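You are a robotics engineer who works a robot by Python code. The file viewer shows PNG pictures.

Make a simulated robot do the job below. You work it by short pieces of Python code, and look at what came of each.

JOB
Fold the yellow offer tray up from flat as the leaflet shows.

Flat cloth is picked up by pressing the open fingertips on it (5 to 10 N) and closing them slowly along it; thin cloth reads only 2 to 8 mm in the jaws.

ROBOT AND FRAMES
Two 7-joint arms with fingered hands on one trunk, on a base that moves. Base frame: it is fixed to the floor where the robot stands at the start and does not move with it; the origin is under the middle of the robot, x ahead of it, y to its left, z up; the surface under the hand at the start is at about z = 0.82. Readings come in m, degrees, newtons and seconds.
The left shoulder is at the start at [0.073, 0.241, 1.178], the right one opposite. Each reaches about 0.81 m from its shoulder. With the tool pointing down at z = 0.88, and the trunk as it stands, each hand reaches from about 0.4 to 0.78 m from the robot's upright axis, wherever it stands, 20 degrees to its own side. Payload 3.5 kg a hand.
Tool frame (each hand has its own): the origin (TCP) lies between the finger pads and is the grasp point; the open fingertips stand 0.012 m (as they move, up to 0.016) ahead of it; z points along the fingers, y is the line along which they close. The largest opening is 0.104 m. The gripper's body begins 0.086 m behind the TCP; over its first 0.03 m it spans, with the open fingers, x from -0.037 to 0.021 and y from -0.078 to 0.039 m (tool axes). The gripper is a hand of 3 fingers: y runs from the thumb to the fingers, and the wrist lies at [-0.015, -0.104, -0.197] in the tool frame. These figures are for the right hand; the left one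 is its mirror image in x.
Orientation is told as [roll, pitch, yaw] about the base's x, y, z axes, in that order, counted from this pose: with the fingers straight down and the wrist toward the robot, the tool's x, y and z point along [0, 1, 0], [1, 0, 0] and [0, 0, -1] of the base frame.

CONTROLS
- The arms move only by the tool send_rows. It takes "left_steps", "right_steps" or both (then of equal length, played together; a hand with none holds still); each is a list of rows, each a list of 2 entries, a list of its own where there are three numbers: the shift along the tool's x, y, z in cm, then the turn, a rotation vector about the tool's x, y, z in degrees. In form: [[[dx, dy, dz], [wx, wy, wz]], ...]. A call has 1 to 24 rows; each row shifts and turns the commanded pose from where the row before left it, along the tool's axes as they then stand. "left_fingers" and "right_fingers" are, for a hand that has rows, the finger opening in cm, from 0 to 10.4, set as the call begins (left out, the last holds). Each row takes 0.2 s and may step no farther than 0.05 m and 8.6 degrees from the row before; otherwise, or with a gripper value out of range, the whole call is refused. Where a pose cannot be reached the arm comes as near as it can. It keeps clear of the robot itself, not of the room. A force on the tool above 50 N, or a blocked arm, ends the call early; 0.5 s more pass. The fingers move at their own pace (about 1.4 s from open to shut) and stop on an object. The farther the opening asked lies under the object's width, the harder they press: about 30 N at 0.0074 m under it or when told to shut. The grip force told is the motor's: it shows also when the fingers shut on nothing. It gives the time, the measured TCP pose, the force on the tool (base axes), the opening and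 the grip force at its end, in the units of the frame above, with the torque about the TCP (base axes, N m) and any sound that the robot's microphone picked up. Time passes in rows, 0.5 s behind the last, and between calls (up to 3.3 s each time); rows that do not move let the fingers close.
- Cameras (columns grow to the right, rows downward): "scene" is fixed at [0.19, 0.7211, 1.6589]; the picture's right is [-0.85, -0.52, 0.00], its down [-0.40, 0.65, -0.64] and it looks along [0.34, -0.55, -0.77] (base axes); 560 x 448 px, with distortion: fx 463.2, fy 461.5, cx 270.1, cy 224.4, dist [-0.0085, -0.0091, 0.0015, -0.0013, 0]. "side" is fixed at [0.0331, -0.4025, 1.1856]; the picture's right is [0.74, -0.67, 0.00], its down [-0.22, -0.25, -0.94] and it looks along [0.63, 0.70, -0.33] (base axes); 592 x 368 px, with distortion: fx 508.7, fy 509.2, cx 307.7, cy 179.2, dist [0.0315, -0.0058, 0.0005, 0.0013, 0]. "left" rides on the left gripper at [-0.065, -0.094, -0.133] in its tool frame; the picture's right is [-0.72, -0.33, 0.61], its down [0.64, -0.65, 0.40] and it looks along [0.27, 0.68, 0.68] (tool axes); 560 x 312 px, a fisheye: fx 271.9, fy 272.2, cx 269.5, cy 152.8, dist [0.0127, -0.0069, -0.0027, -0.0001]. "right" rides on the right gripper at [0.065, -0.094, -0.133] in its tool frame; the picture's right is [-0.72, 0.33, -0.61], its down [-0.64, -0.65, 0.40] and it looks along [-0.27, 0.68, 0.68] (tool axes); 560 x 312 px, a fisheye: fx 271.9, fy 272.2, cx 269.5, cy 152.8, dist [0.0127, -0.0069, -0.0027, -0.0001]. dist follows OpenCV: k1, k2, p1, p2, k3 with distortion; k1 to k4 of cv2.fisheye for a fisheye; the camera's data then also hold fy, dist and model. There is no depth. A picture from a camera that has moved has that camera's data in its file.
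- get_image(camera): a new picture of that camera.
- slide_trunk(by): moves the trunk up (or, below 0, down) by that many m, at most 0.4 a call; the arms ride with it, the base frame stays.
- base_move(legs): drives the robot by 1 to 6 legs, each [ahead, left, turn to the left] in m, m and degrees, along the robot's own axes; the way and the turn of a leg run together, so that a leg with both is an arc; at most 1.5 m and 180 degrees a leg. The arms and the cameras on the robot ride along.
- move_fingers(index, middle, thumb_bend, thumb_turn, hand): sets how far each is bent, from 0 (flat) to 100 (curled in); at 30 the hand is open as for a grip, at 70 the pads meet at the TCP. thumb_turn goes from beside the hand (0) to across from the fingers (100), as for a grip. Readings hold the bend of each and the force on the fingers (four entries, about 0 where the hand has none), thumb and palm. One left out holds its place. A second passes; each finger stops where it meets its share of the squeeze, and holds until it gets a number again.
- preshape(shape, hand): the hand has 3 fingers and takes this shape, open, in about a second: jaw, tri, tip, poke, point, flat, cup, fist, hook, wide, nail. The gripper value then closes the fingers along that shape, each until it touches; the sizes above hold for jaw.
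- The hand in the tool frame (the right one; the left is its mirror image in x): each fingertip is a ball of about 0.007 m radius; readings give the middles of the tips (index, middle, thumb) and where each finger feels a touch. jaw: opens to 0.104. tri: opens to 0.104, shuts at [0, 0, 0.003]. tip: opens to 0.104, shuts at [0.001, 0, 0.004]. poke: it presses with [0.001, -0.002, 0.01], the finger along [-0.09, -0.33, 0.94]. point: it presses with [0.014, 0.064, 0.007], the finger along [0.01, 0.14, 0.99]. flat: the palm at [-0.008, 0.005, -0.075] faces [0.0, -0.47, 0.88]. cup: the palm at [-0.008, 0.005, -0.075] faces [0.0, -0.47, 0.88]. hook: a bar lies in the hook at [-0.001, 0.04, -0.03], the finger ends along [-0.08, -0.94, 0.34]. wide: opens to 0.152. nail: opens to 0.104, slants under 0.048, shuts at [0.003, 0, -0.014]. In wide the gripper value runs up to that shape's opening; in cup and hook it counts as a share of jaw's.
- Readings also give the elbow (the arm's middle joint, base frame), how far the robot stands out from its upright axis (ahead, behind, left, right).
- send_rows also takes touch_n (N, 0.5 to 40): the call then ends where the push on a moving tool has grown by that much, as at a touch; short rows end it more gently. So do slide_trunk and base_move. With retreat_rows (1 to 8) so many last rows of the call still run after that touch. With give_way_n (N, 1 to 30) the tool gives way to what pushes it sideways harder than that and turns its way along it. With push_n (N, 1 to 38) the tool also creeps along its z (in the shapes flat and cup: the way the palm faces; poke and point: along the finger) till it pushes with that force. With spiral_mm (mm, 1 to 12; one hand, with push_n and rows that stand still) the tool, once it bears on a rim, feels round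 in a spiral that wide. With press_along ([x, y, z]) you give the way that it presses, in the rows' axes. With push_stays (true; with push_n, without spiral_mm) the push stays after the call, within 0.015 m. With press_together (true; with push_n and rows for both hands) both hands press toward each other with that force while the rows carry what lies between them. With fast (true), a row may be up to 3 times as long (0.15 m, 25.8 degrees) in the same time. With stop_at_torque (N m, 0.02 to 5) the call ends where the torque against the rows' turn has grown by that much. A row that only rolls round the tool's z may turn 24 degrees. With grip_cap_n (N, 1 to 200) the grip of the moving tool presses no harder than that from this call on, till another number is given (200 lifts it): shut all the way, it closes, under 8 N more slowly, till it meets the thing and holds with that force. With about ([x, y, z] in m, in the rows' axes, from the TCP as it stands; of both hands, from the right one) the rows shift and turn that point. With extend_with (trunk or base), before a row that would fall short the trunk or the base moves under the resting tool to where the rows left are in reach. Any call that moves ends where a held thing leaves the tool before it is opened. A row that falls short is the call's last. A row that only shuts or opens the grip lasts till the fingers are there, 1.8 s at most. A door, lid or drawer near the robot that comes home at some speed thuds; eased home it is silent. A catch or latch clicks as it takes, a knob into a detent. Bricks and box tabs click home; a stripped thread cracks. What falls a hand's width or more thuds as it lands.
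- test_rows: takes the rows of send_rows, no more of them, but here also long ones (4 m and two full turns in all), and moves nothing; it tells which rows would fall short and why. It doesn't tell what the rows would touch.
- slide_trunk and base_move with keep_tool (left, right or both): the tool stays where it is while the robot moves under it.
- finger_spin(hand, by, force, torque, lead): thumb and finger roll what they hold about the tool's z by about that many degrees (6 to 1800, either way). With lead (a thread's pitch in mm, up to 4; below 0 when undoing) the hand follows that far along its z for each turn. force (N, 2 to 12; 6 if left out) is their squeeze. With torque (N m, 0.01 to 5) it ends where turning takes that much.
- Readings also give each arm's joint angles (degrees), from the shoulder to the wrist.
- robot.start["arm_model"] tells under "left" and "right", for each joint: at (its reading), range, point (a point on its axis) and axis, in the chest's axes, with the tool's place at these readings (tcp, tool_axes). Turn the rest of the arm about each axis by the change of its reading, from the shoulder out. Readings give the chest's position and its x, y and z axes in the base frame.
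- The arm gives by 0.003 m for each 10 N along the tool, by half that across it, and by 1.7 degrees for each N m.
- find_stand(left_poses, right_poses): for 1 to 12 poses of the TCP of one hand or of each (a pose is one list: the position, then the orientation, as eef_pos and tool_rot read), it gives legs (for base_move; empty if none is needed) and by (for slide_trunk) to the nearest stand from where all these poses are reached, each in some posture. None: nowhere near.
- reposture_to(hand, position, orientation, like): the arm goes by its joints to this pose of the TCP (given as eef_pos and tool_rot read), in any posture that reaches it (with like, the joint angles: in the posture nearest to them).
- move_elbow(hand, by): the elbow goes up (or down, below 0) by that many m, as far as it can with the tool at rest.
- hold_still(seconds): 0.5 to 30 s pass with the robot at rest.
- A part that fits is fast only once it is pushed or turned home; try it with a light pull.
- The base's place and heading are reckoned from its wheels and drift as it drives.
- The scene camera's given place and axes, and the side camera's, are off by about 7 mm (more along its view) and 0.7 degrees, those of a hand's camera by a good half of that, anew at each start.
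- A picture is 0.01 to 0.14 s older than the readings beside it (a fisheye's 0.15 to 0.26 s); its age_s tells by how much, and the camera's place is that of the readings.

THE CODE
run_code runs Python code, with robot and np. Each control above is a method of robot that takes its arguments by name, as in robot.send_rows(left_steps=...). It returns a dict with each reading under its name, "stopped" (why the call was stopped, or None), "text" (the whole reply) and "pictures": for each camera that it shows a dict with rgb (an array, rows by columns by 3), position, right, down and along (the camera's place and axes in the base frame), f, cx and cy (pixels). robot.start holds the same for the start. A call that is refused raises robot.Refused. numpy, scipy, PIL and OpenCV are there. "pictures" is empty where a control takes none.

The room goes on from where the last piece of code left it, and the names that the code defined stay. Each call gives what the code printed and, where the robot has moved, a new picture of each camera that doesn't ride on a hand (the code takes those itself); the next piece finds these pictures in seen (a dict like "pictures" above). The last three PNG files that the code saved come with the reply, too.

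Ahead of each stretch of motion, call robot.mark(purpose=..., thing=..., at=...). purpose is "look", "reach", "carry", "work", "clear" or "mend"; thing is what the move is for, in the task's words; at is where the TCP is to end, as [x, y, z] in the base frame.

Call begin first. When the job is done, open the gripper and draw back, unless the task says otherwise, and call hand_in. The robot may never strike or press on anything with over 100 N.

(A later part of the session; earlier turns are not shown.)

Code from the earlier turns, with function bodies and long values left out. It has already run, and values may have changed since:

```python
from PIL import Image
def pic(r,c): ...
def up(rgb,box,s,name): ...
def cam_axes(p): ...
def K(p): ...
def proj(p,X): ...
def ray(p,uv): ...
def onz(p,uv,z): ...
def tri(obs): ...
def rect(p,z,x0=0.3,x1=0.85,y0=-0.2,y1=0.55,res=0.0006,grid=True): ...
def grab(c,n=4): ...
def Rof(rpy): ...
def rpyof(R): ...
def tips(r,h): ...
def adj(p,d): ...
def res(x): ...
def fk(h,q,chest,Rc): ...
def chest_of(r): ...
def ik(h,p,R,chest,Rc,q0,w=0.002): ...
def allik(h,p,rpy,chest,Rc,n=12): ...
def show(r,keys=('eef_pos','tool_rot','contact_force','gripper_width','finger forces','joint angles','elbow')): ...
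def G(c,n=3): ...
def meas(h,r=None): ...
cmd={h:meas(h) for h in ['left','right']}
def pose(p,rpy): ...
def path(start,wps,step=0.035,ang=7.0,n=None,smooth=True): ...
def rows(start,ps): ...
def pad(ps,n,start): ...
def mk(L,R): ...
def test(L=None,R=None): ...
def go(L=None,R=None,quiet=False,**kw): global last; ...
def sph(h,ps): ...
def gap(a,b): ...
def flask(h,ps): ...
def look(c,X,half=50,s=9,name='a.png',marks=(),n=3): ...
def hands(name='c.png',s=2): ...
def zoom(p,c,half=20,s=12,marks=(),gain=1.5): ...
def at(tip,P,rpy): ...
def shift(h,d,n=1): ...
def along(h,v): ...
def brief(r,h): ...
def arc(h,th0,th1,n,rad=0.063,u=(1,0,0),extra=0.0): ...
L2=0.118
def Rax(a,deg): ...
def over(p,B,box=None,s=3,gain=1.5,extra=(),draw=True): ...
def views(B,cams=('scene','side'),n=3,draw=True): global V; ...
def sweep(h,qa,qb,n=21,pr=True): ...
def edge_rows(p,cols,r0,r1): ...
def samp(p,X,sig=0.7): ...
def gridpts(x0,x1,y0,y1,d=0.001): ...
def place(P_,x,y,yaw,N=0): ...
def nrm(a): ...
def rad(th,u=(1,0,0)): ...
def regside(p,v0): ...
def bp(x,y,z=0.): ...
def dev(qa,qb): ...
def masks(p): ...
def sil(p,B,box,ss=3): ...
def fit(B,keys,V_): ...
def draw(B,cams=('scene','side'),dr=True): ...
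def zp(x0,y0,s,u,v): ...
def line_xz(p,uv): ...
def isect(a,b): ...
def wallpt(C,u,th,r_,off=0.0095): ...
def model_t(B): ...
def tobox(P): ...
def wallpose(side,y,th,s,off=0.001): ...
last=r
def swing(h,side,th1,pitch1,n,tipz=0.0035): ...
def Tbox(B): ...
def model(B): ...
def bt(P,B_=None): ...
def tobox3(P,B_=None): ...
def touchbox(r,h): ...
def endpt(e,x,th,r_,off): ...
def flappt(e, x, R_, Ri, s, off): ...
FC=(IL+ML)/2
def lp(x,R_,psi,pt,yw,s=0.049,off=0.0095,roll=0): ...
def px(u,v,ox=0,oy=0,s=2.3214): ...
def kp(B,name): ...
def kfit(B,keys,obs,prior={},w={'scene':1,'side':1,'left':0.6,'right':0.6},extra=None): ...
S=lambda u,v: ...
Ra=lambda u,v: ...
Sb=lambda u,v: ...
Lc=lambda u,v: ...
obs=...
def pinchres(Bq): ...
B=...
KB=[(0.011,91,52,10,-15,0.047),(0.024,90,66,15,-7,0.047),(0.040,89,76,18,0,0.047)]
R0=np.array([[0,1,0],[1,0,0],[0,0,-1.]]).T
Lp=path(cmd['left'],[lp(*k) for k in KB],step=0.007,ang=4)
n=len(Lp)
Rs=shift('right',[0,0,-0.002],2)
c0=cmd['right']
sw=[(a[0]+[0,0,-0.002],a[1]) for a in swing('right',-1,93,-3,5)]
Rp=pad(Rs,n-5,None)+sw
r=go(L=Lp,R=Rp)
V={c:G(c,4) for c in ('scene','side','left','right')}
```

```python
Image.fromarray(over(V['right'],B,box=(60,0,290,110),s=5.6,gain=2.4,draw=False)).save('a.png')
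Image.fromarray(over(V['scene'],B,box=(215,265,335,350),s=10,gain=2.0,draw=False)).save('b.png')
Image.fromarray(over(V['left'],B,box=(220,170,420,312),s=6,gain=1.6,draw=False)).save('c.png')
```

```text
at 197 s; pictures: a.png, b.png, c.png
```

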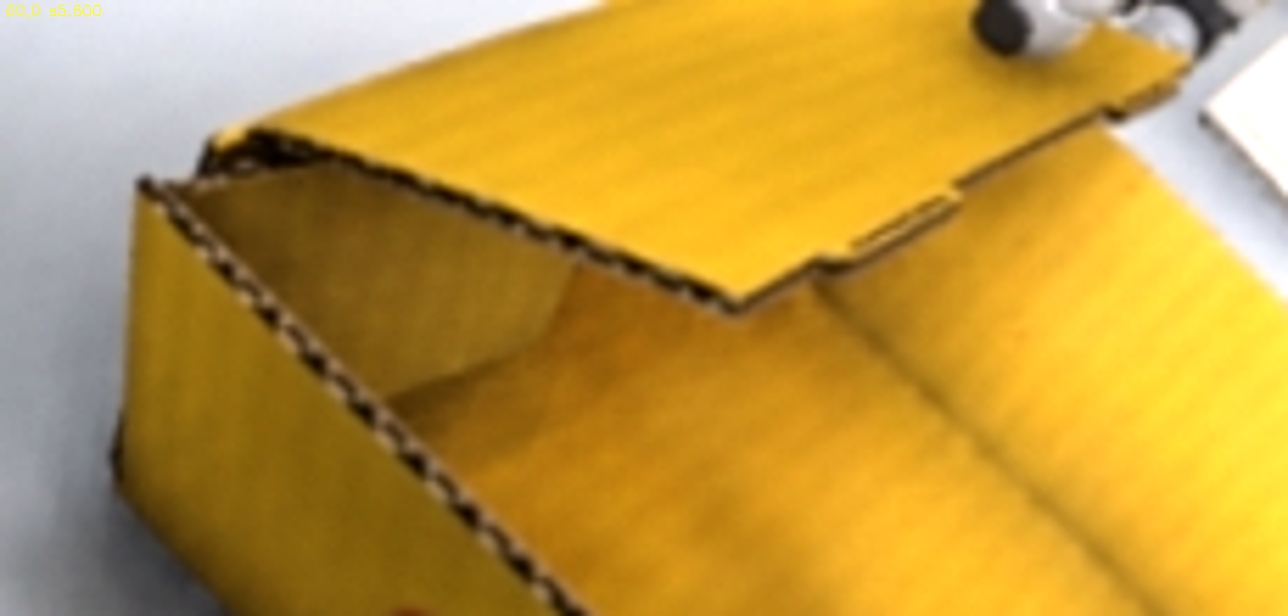

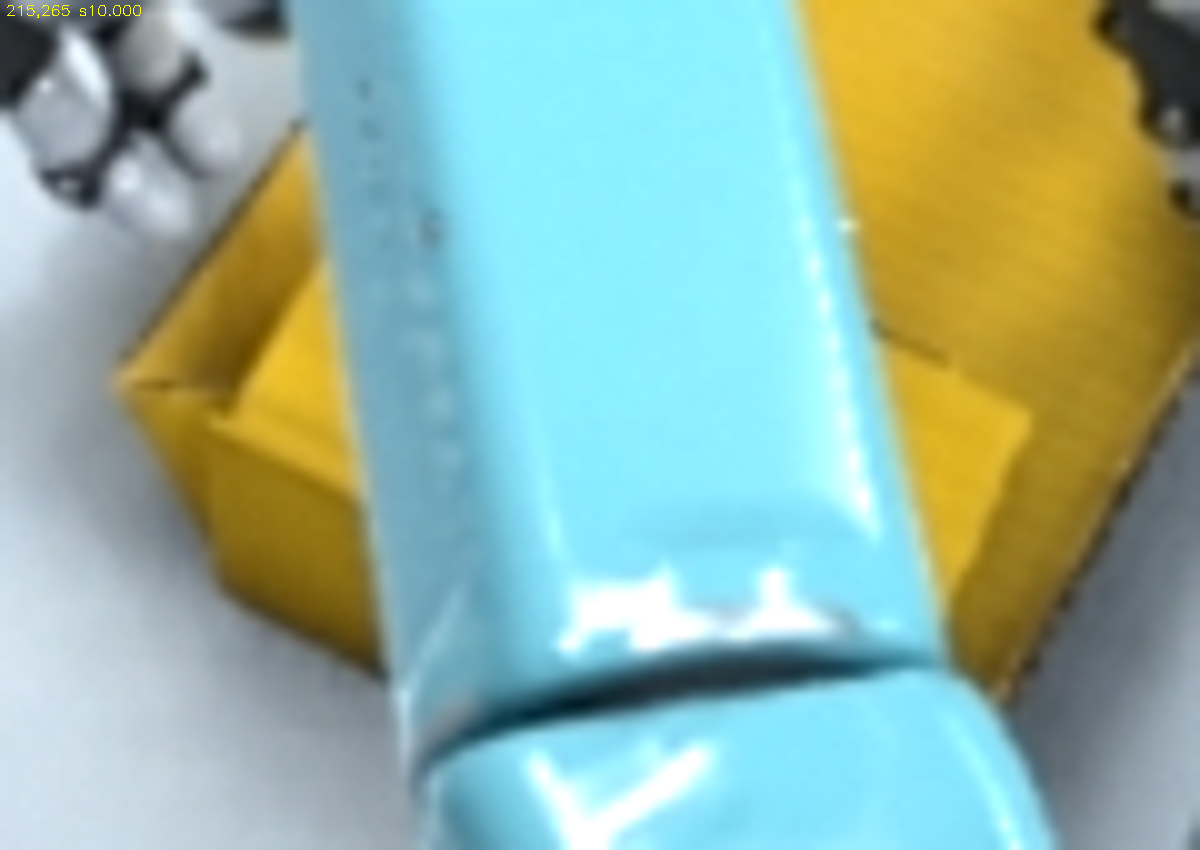

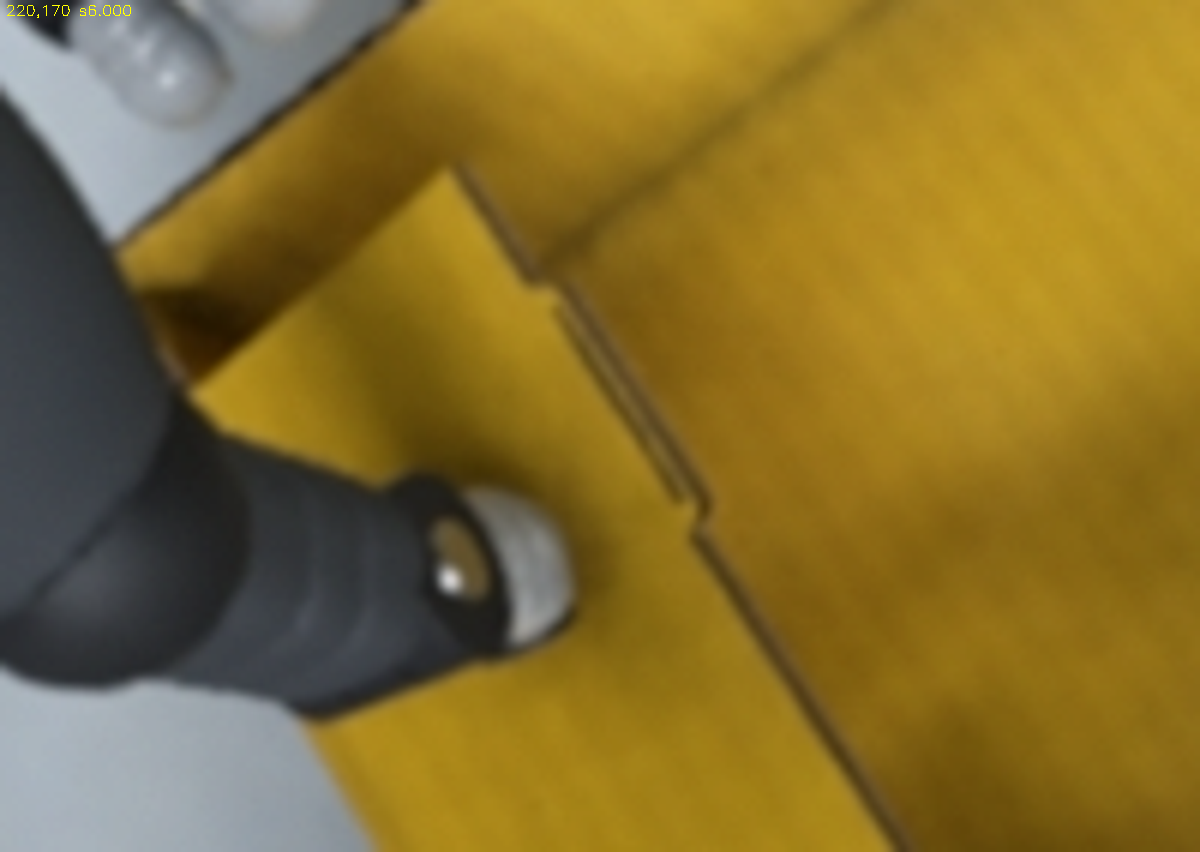

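```python
Ra=lambda u,v:px(u,v,60,0,5.6); Sb=lambda u,v:px(u,v,215,265,10); Lc=lambda u,v:px(u,v,220,170,6); S=lambda u,v:px(u,v,211,173,5.0)
obs=[('scene',('Ri',2),S(535,82)),('scene',('Ri',3),S(812,190)),('scene',('F',2),Sb(125,380)),('scene',('floor',2),Sb(232,572)),('scene',('Li',3),Sb(1032,415)),('scene',('L',2),Sb(215,418)),
('left',('F',1),px(1067,55)),('left',('floor',1),px(1095,178)),('left',('Li',2),Lc(466,163)),('left',('sR1','c'),px(1148,244)),
('right',('N',2),Ra(160,190)),('right',('floor',3),Ra(130,480)),('right',('NL',4),Ra(540,342)),('right',('L',3),Ra(222,150)),('right',('Li',0),Ra(275,150)),('right',('Li',3),Ra(735,314))]
B=kfit(B,['x','y','yaw','F','N','R','Ri','L','Li','NL'],obs,prior={'Ri':(13,2)},extra=pinchres)
print(np.round(tobox3(tips(r,'left')),4),touchbox(r,'left'),np.round(tobox3(tips(r,'right')),4),touchbox(r,'right'))
draw(B,('scene','left','right'))
```

```text
scene ('Ri', 2) [-0.  -0.2]
scene ('Ri', 3) [0.1 0.3]
scene ('F', 2) [-0.3  0.2]
scene ('floor', 2) [-0.1  2.2]
scene ('Li', 3) [0.4 1. ]
scene ('L', 2) [-0.   0.4]
left ('F', 1) [ 0.4 -0.2]
left ('floor', 1) [0.9 0. ]
left ('Li', 2) [-3.1  2.6]
left ('sR1', 'c') [-0.8  2.6]
right ('N', 2) [ 1.6 -0.4]
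right ('floor', 3) [0.1 1.6]
right ('NL', 4) [ 1.  -0.6]
right ('L', 3) [0.8 0.8]
right ('Li', 0) [ 3.3 -4.6]
right ('Li', 3) [1.6 2.7]
{'x': 0.3989, 'y': 0.269, 'yaw': 2.049, 'N': 80.9243, 'NR': 71.0, 'NL': 105.8858, 'tip': 0.0, 'F': 68.8916, 'FL': 100.0, 'FR': 70.5702, 'rol': 0.0, 'z': 0.8224, 'R': 34.6088, 'Ri': 12.9782, 'L': 92.5156, 'Li': 69.0135}
[[0.1044 0.0694 0.0645]
 [0.1045 0.0856 0.0665]
 [0.0325 0.073  0.0913]] [None, None, [0.026, 0.0693, 0.0834]] [[-0.0734 -0.0338  0.0408]
 [-0.0726 -0.05    0.0425]
 [-0.0836 -0.0394  0.0413]] [[-0.0763, -0.0331, 0.0402], [-0.0763, -0.0497, 0.0412], [-0.0802, -0.0395, 0.0425]]
at 197 s; pictures: a.png, b.png, c.png
```

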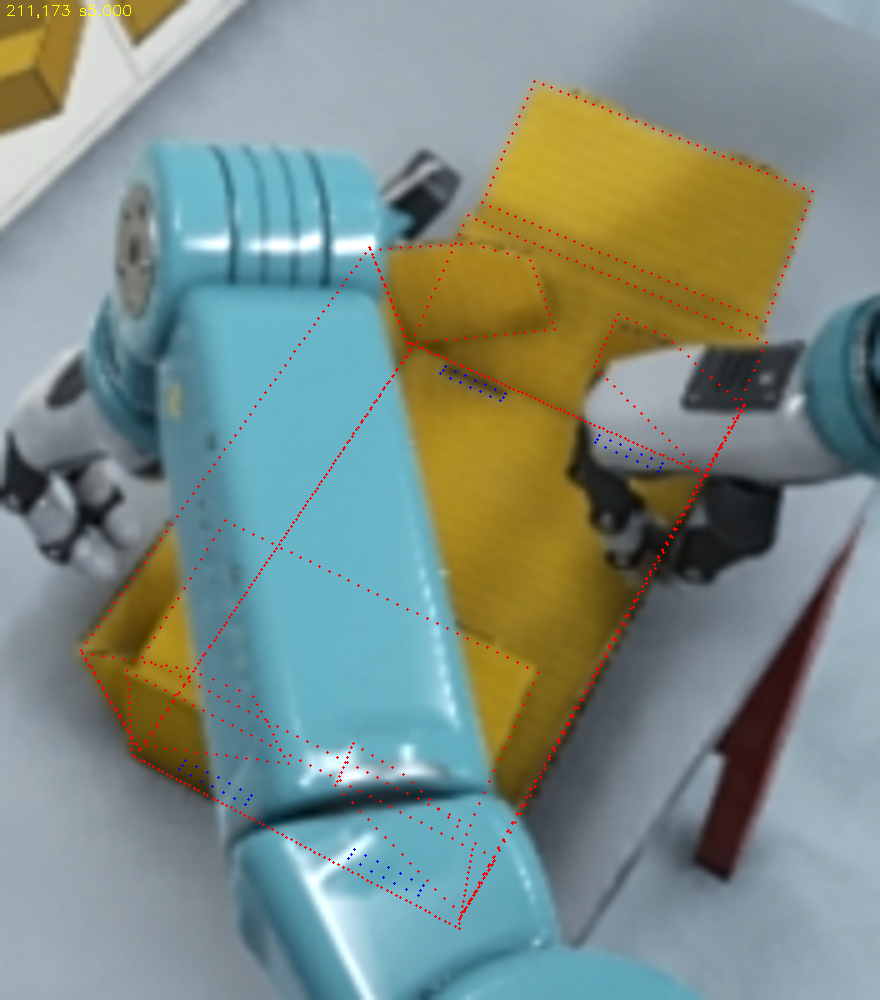

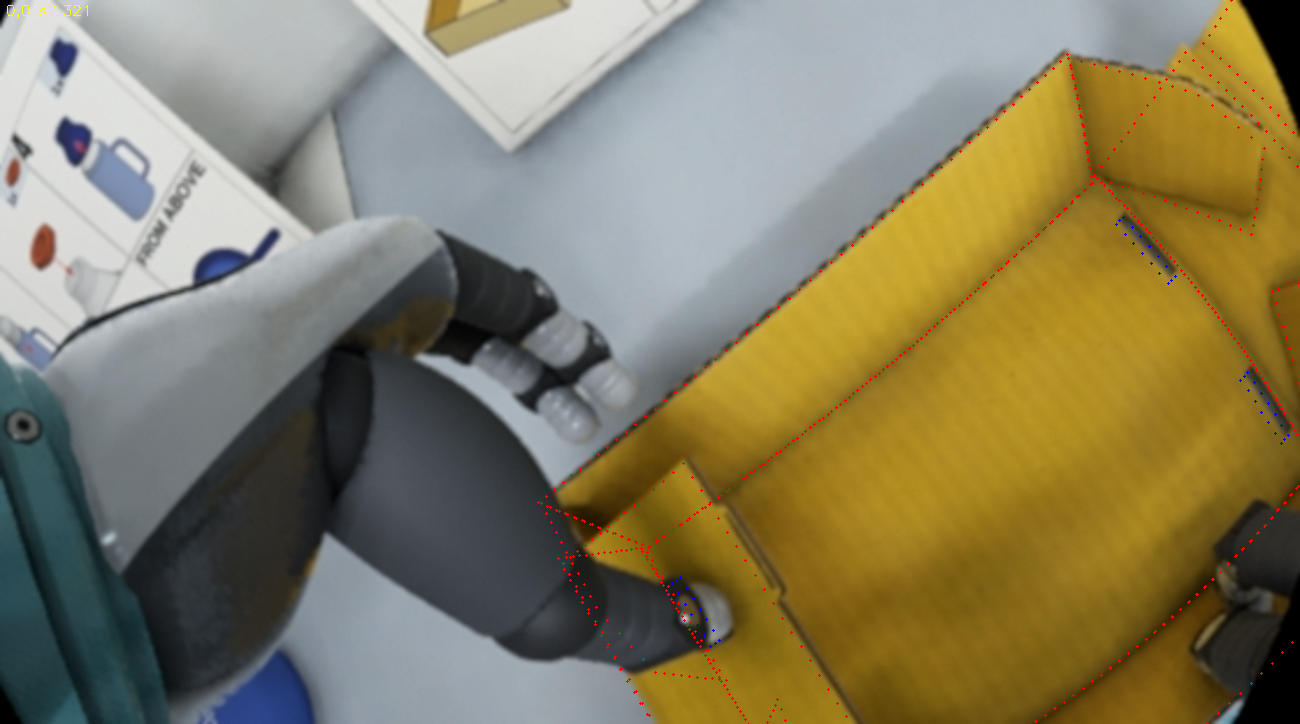

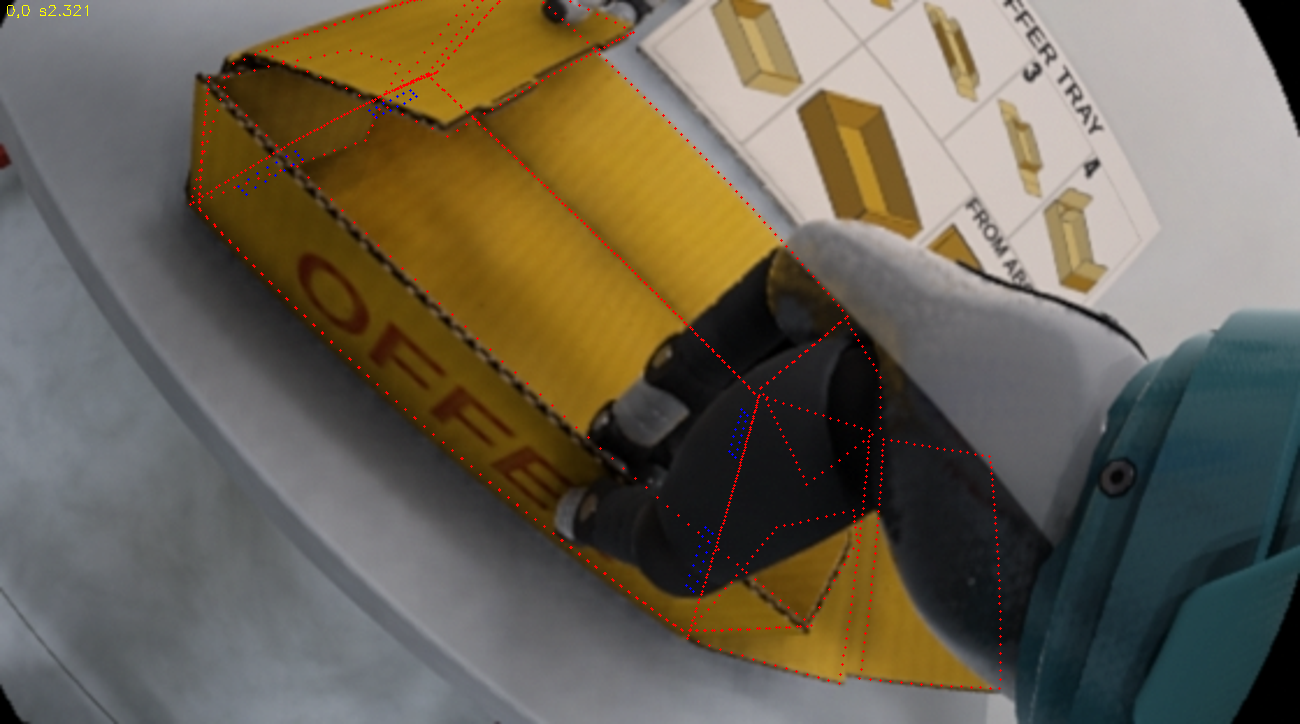

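```python
cmd['left']=meas('left'); cmd['right']=meas('right')
ft=np.array(last['left_fingertips']); IL,ML,TL=ft; FC=(IL+ML)/2; print(ft)
def lq(x,yin,z,pt,yw): return at(TL,bp(x,L2-yin,0.8224+z),(0,pt,B['yaw']+yw))
KC=[(0.0325,0.0492,0.0843,23,7),(0.029,0.0508,0.076,21,24),(0.029,0.051,0.067,15,36),(0.031,0.0507,0.061,11,44),(0.027,0.0494,0.0526,6,48)]
for k in KC:
    P=lq(*k); print(k,'I',np.round(tobox3(P[0]+P[1]@IL),4),'M',np.round(tobox3(P[0]+P[1]@ML),4))
Lp=path(cmd['left'],[lq(*k) for k in KC],step=0.006,ang=4); n=len(Lp); print(n)
Rp=[cmd['right']]*(n-4)+swing('right',-1,93.5,-1,4)
print(gap(Lp[-1],Rp[-1]),Rp[-1][0]-cmd['right'][0]); test(L=Lp,R=Rp)
```

```text
[[-0.0053  0.0372  0.0056]
 [ 0.0109  0.0369  0.0035]
 [-0.0006 -0.0394  0.0023]]
(0.0325, 0.0492, 0.0843, 23, 7) I [0.1018 0.0726 0.0513] M [0.1003 0.0887 0.0534]
(0.029, 0.0508, 0.076, 21, 24) I [0.0952 0.0915 0.0455] M [0.089  0.1065 0.0475]
(0.029, 0.051, 0.067, 15, 36) I [0.0909 0.1062 0.044 ] M [0.0816 0.1194 0.0461]
(0.031, 0.0507, 0.061, 11, 44) I [0.0879 0.1157 0.0431] M [0.0767 0.1274 0.0453]
(0.027, 0.0494, 0.0526, 6, 48) I [0.0812 0.1218 0.0413] M [0.0691 0.1326 0.0434]
16
s 0.0411 th0 89.1
(np.float64(0.063), (4, 1)) [ 3.29947437e-03  1.23413766e-04 -6.71676866e-05]
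every row is in reach
left fingertips at the last pose, as now bent (base frame): [[0.478, 0.392, 0.865], [0.465, 0.403, 0.865], [0.426, 0.337, 0.874]]
right fingertips at the last pose, as now bent (base frame): [[0.331, 0.232, 0.852], [0.332, 0.216, 0.854], [0.321, 0.226, 0.853]]
at 197 s; pictures: scene, side
```

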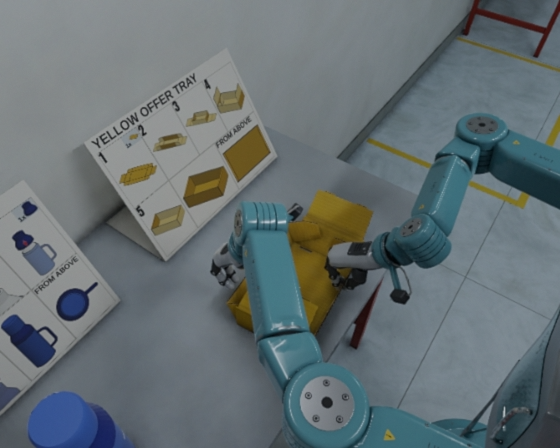

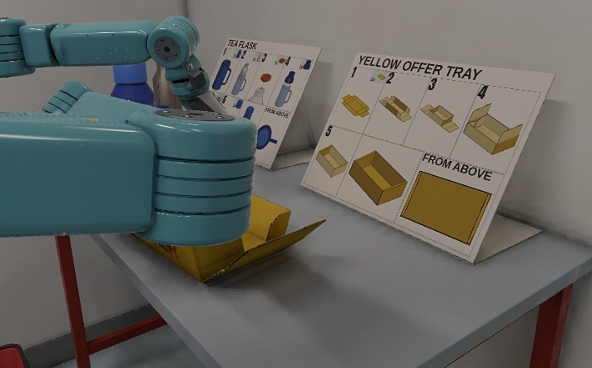

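```python
KC=[(0.032,0.0492,0.0843,23,7),(0.026,0.0508,0.076,21,23),(0.026,0.051,0.067,15,34),(0.0265,0.0507,0.061,11,41),(0.021,0.0494,0.0526,6,44)]
for k in KC:
    P=lq(*k); print(k,'I',np.round(tobox3(P[0]+P[1]@IL),4),'M',np.round(tobox3(P[0]+P[1]@ML),4))
Lp=path(cmd['left'],[lq(*k) for k in KC],step=0.006,ang=4); n=len(Lp)
Rp=[cmd['right']]*(n-4)+swing('right',-1,93.5,-1,4)
robot.mark(purpose='work',thing='left inner flap of the tray',at=[float(v) for v in Lp[-1][0]])
r=go(L=Lp,R=Rp)
V={c:G(c,4) for c in ('scene','side','left','right')}
B.update(L=90,Li=120,N=86,F=88,NL=92,FL=92)
print(np.round(tobox3(tips(r,'left')),4),touchbox(r,'left'),np.round(tobox3(tips(r,'right')),4),touchbox(r,'right'))
draw(B,('scene','left','right'))
```

```text
(0.032, 0.0492, 0.0843, 23, 7) I [0.1013 0.0726 0.0513] M [0.0998 0.0887 0.0534]
(0.026, 0.0508, 0.076, 21, 23) I [0.0926 0.0904 0.0455] M [0.0867 0.1055 0.0475]
(0.026, 0.051, 0.067, 15, 34) I [0.0893 0.104  0.044 ] M [0.0804 0.1176 0.0461]
(0.0265, 0.0507, 0.061, 11, 41) I [0.0859 0.1127 0.0431] M [0.0753 0.125  0.0453]
(0.021, 0.0494, 0.0526, 6, 44) I [0.0788 0.1179 0.0413] M [0.0675 0.1295 0.0434]
s 0.0411 th0 89.1
left err mm [ 3.2 -2.1  2.6] deg [ 0.  -0.8 -0.2]
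right err mm [0.6 0.8 1.2] deg [ 0.  -0.1  0.2]
t 200.4 stopped None
  left {'eef_pos': [0.4476, 0.365, 0.8758], 'tool_rot': [-0.6, 5.4, 45.8], 'contact_force': [2.6, -0.3, 2.3], 'gripper_width': 0.0625, 'finger forces': [2.5, 1.0, 0.1, 0.1, 1.7, 0.1], 'joint angles': [104.0, 12.0, -97.5, 75.6, 63.3, -93.5, 109.5], 'elbow': [0.2201, 0.5489, 1.1092]}
  right {'eef_pos': [0.3324, 0.228, 0.8671], 'tool_rot': [0.0, -1.1, 4.9], 'contact_force': [-5.2, -1.3, 19.6], 'gripper_width': 0.0, 'finger forces': [20.1, 8.0, 0.0, 0.0, 31.5, 0.1], 'joint angles': [94.2, 26.3, -90.6, 118.0, 43.5, -88.3, 88.1], 'elbow': [0.2115, -0.0771, 1.066]}
   > left joints allow a turn about the tool's z of: [150.0, -40.0]
   > right joints allow a turn about the tool's z of: [80.0, -150.0]
[[0.0844 0.1158 0.0463]
 [0.0698 0.1258 0.0472]
 [0.0259 0.067  0.0531]] [[0.0794, 0.1155, 0.047], [0.0702, 0.1213, 0.0466], [0.0192, 0.0686, 0.0463]] [[-0.0695 -0.0331  0.042 ]
 [-0.0687 -0.0492  0.0437]
 [-0.0792 -0.0385  0.0426]] [[-0.0733, -0.0331, 0.0426], [-0.0744, -0.0481, 0.0421], [-0.075, -0.0394, 0.0429]]
at 201 s; pictures: scene, side, a.png, b.png, c.png
```

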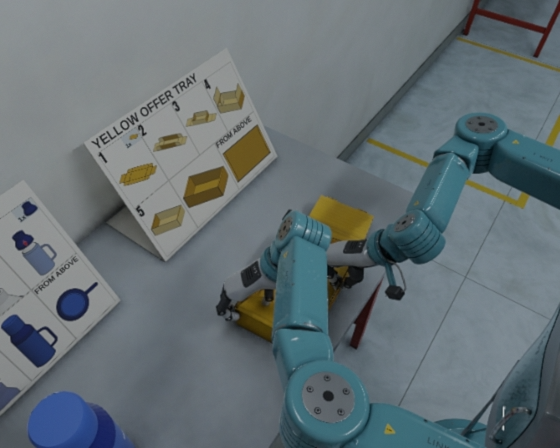

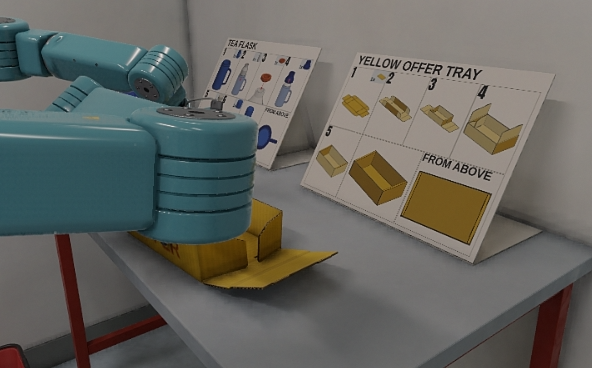

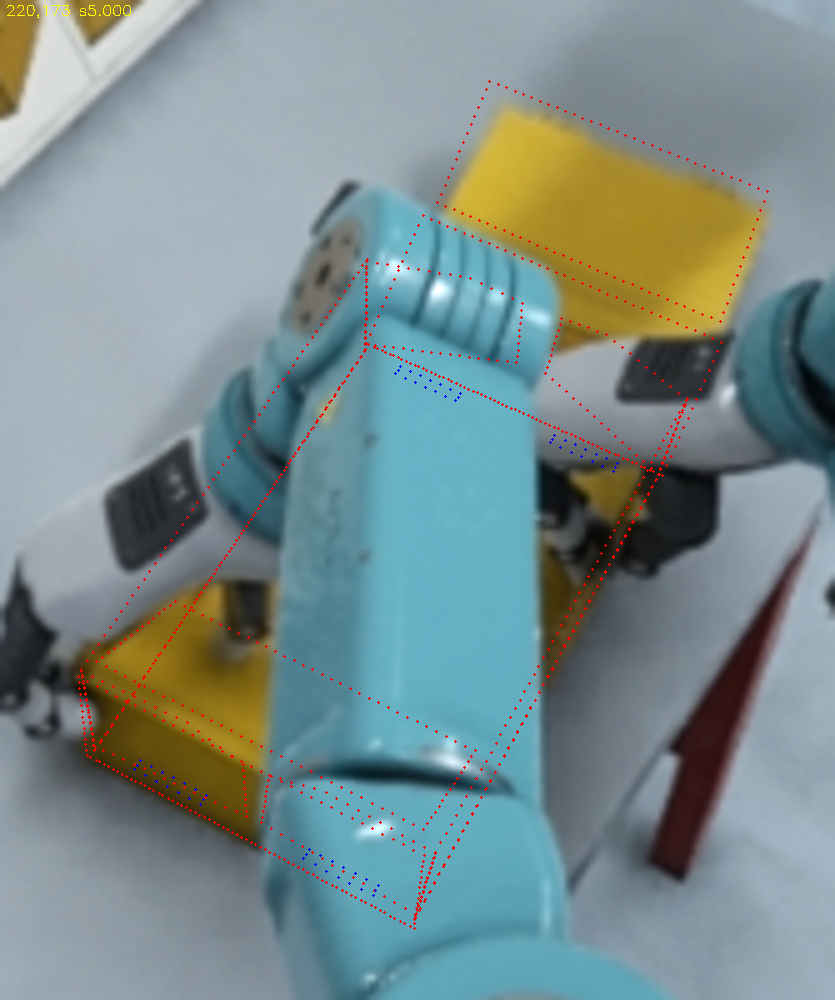

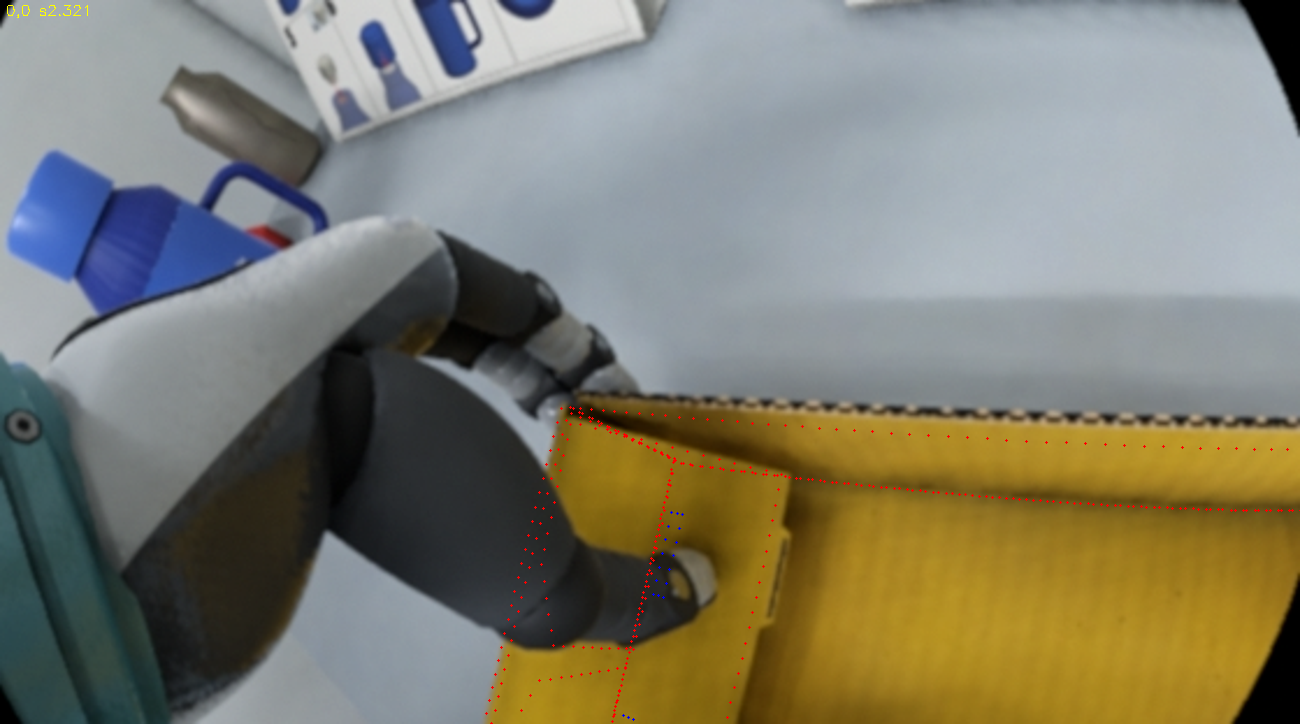

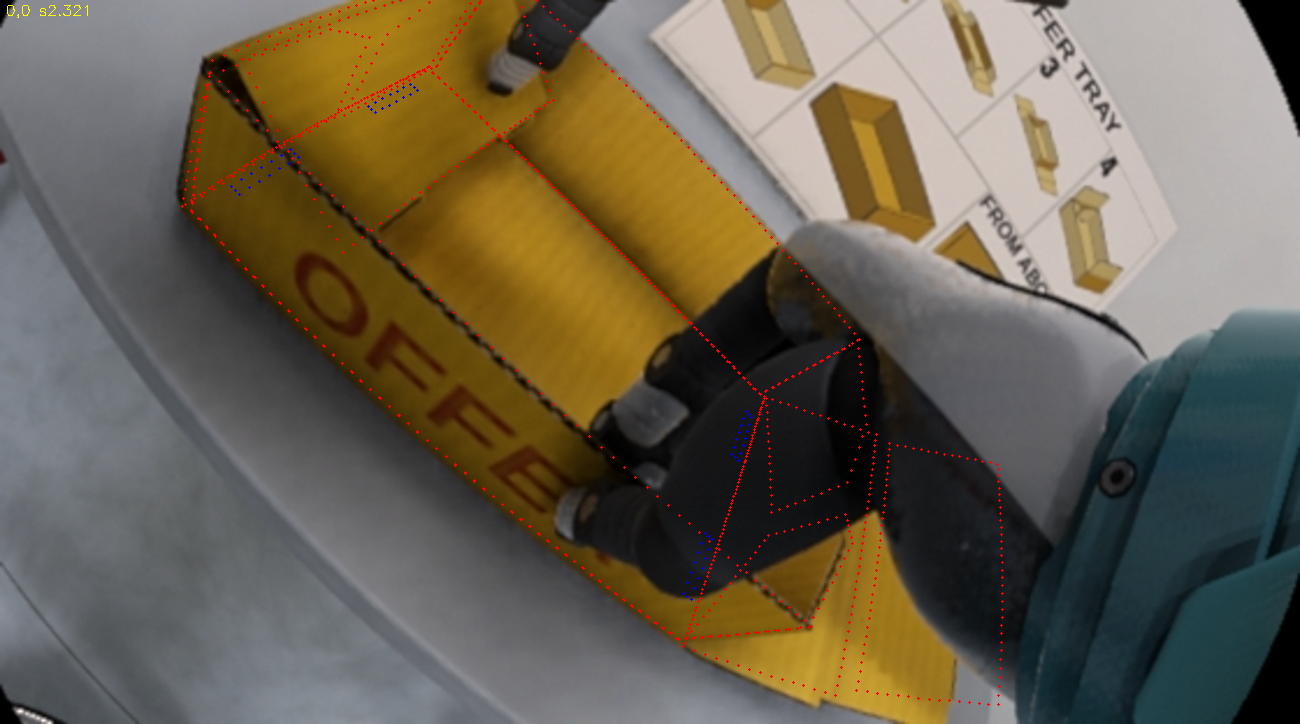

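```python
cmd['left']=meas('left'); cmd['right']=meas('right')
ft=np.array(last['left_fingertips']); IL,ML,TL=ft; FC=(IL+ML)/2; print(ft,last['left_bend'])
fc=tobox3(cmd['left'][0]+cmd['left'][1]@FC); print(fc)
P=at(FC,bp(fc[0]-0.0035,fc[1]+0.0005,0.8224+0.0375),(0,-1,B['yaw']+43))
print(np.round([tobox3(P[0]+P[1]@t) for t in ft],4),gap(P,meas('right')))
Lp=path(cmd['left'],[P],n=4)
robot.mark(purpose='work',thing='left inner flap of the tray',at=[float(v) for v in P[0]])
r=go(L=Lp,grip_cap_n=12)
print(np.round(tobox3(tips(r,'left')),4),touchbox(r,'left'),r['left_bend'],r['right_grasp_force'])
V={c:G(c,3) for c in ('scene','side','left','right')}
B.update(Li=135,R=17)
draw(B,('scene','left','right'),dr=False)
```

```text
[[-0.0067  0.0387  0.0035]
 [ 0.0106  0.0351  0.0028]
 [-0.0015 -0.0375  0.0039]] [46.0, 48.0, 45.0, 99.0]
[0.07709665 0.12077981 0.04677123]
[[0.0808 0.1162 0.0372]
 [0.0664 0.1264 0.0378]
 [0.0216 0.068  0.0355]] (np.float64(0.027), (4, 1))
left err mm [ 1.6  0.5 -1.1] deg [0.1 0.1 0.3]
t 202.3 stopped None
  left {'eef_pos': [0.445, 0.3658, 0.8613], 'tool_rot': [0.2, -1.0, 45.3], 'contact_force': [3.7, 0.9, 4.1], 'gripper_width': 0.0552, 'finger forces': [3.7, 1.2, 0.0, 0.0, 1.5, 0.0], 'joint angles': [103.2, 10.5, -101.0, 78.3, 58.1, -95.0, 113.7], 'elbow': [0.2239, 0.5406, 1.1026]}
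  right {'eef_pos': [0.3332, 0.2276, 0.8661], 'tool_rot': [0.0, -1.1, 4.9], 'contact_force': [-2.8, 0.3, 19.1], 'gripper_width': 0.0, 'finger forces': [20.7, 8.6, 0.1, 0.1, 31.3, 0.1], 'joint angles': [94.2, 26.3, -90.6, 117.9, 43.5, -88.2, 88.1], 'elbow': [0.2115, -0.0771, 1.066]}
   > left joints allow a turn about the tool's z of: [160.0, -50.0]
[[0.0801 0.1166 0.0356]
 [0.0656 0.1257 0.0357]
 [0.0235 0.0696 0.0354]] [[0.0753, 0.1157, 0.0353], [0.0652, 0.1201, 0.0366], [0.0184, 0.0731, 0.0279]] [47.0, 50.0, 49.0, 100.0] 29.7
at 202 s; pictures: scene, side, a.png, b.png, c.png
```

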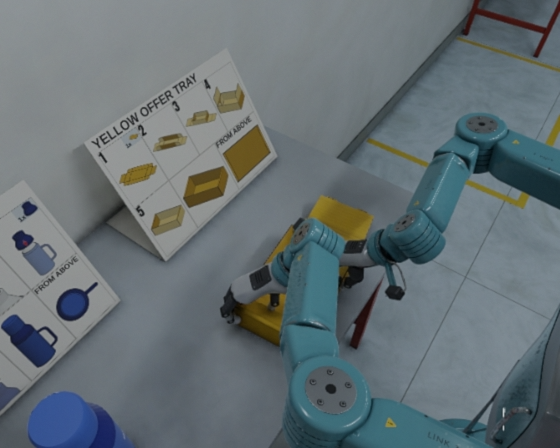

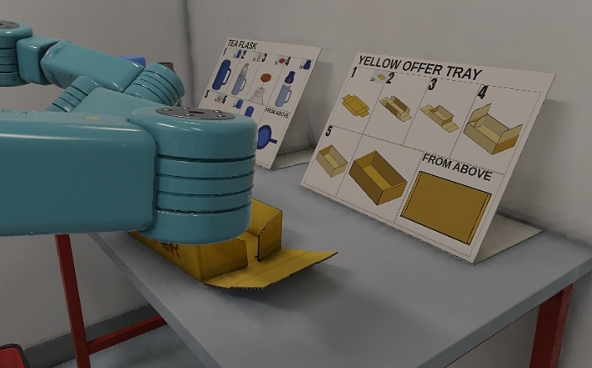

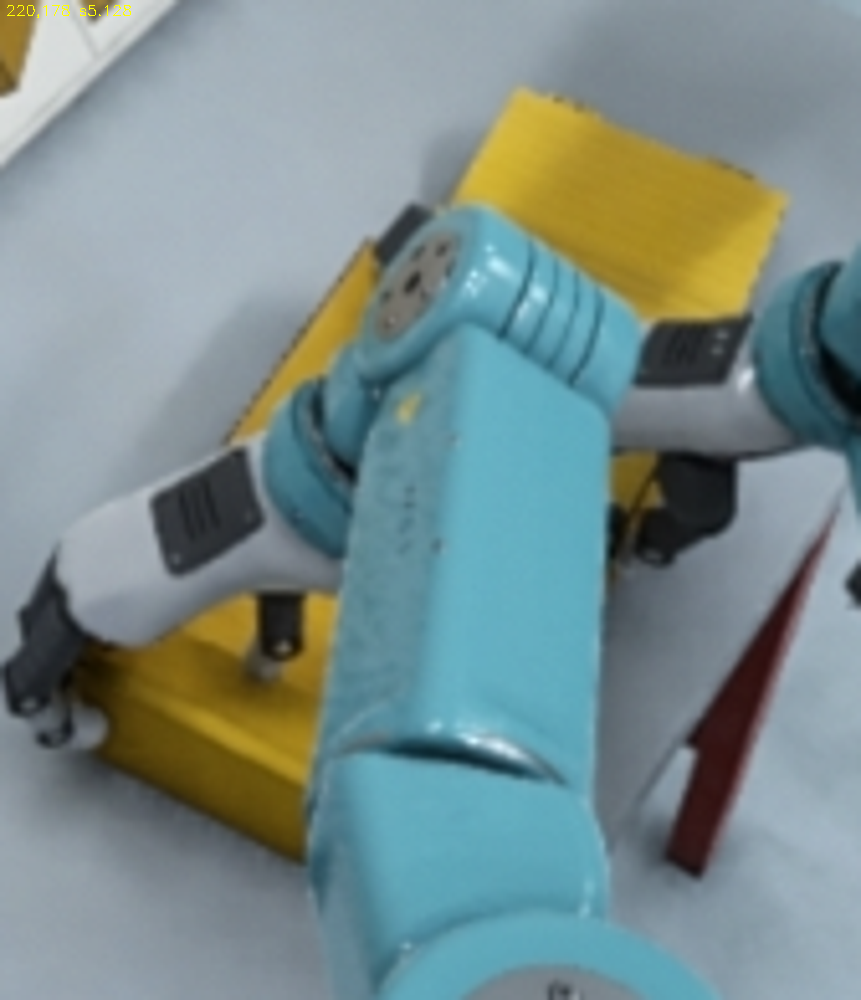

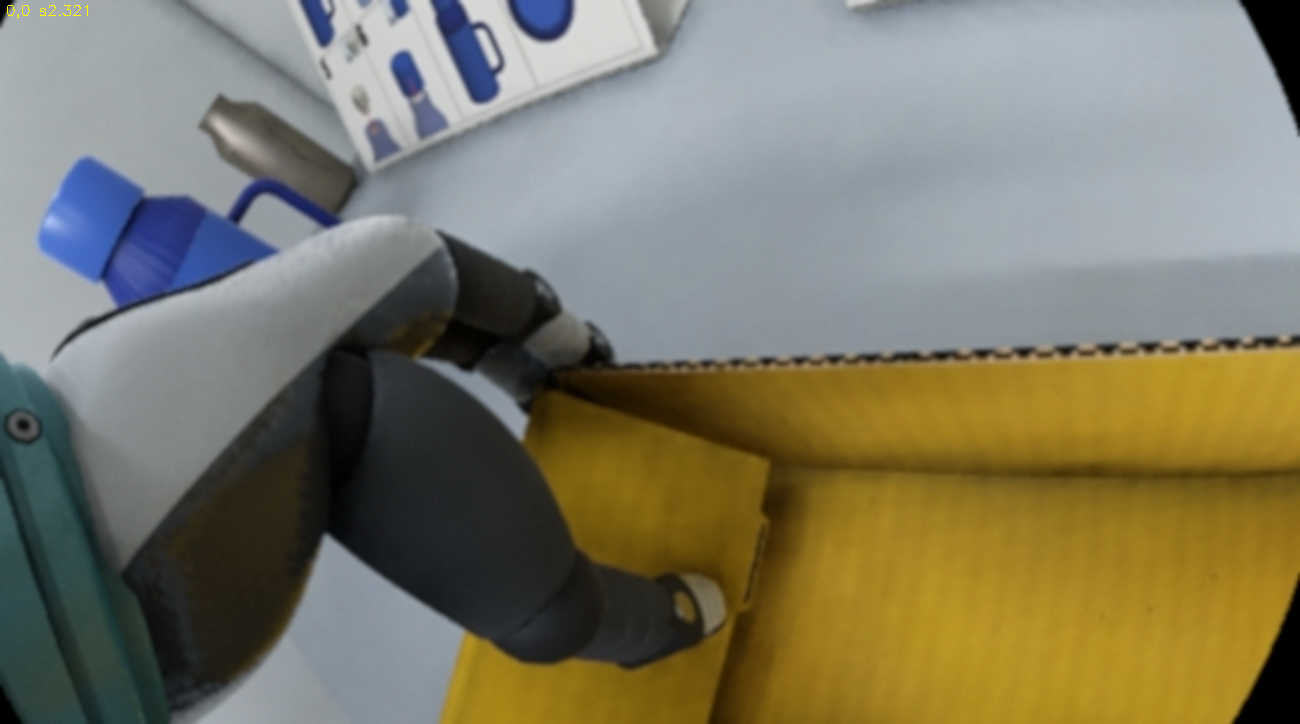

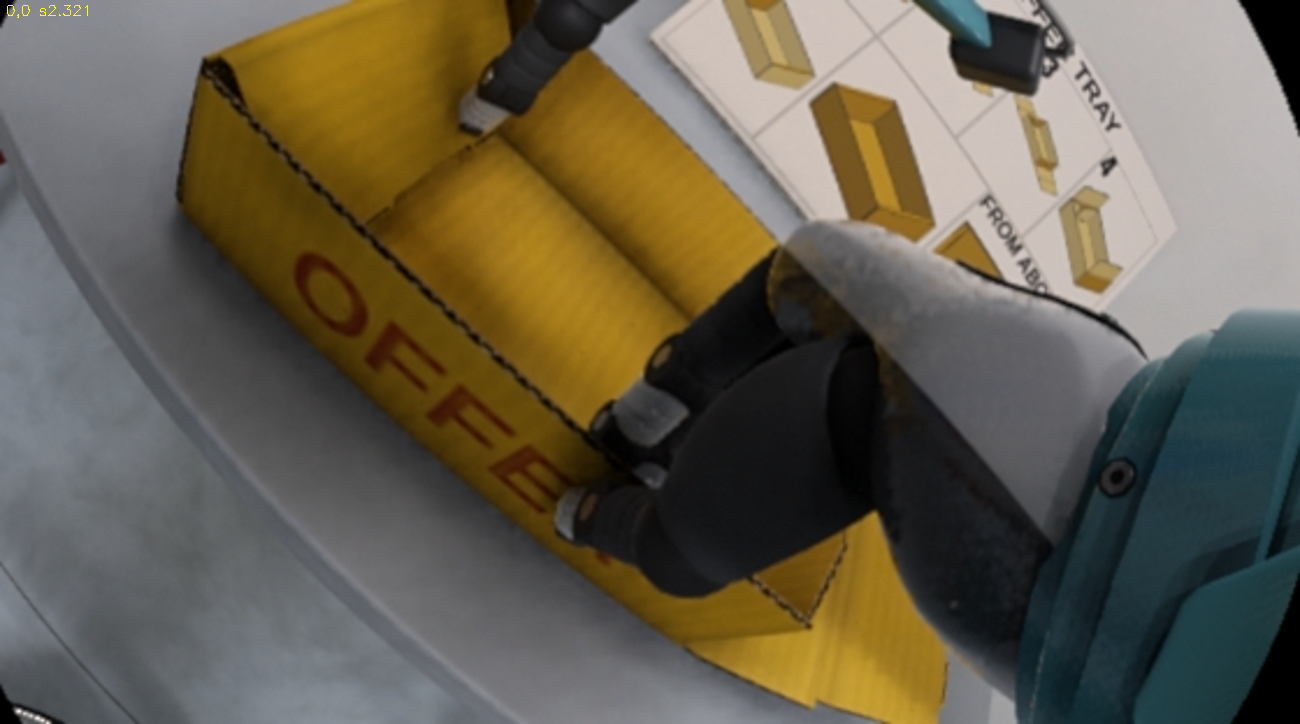

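```python
robot.mark(purpose='work',thing='left inner flap of the tray',at=[float(v) for v in cmd['left'][0]])
def mf(**k):
    global last
    r=robot.move_fingers(**k); last=r; show(r); h=k['hand']
    print(np.round(tobox3(tips(r,h)),4),touchbox(r,h),r[h+'_bend'],r[h+'_fingertips']); return r
r=mf(thumb_bend=68,hand='left')
V={c:G(c,3) for c in ('scene','side','left','right')}
B.update(Li=155)
draw(B,('scene','left','right'),dr=False)
```

```text
t 203.2 stopped None
  left {'eef_pos': [0.4449, 0.3657, 0.8612], 'tool_rot': [0.3, -1.2, 45.2], 'contact_force': [3.7, 0.4, 3.9], 'gripper_width': 0.0529, 'finger forces': [3.3, 1.5, 0.0, 0.1, 1.3, 0.0], 'joint angles': [103.2, 10.5, -101.0, 78.3, 58.1, -95.1, 113.8], 'elbow': [0.2239, 0.5406, 1.1026]}
  right {'eef_pos': [0.3332, 0.2276, 0.8661], 'tool_rot': [0.0, -1.1, 4.9], 'contact_force': [-2.7, 0.0, 19.9], 'gripper_width': 0.0, 'finger forces': [20.7, 8.6, 0.1, 0.1, 31.2, 0.0], 'joint angles': [94.2, 26.3, -90.6, 117.9, 43.5, -88.2, 88.1], 'elbow': [0.2115, -0.0771, 1.066]}
[[0.0808 0.1166 0.0351]
 [0.0655 0.1256 0.0357]
 [0.0277 0.0736 0.0342]] [[0.0752, 0.1156, 0.0353], [0.0656, 0.1199, 0.0355], [0.0231, 0.076, 0.0268]] [47.0, 50.0, 56.0, 100.0] [[-0.0057, 0.0376, 0.0045], [0.0113, 0.0326, 0.0038], [-0.0008, -0.0306, 0.004]]
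at 203 s; pictures: scene, side, a.png, b.png, c.png
```

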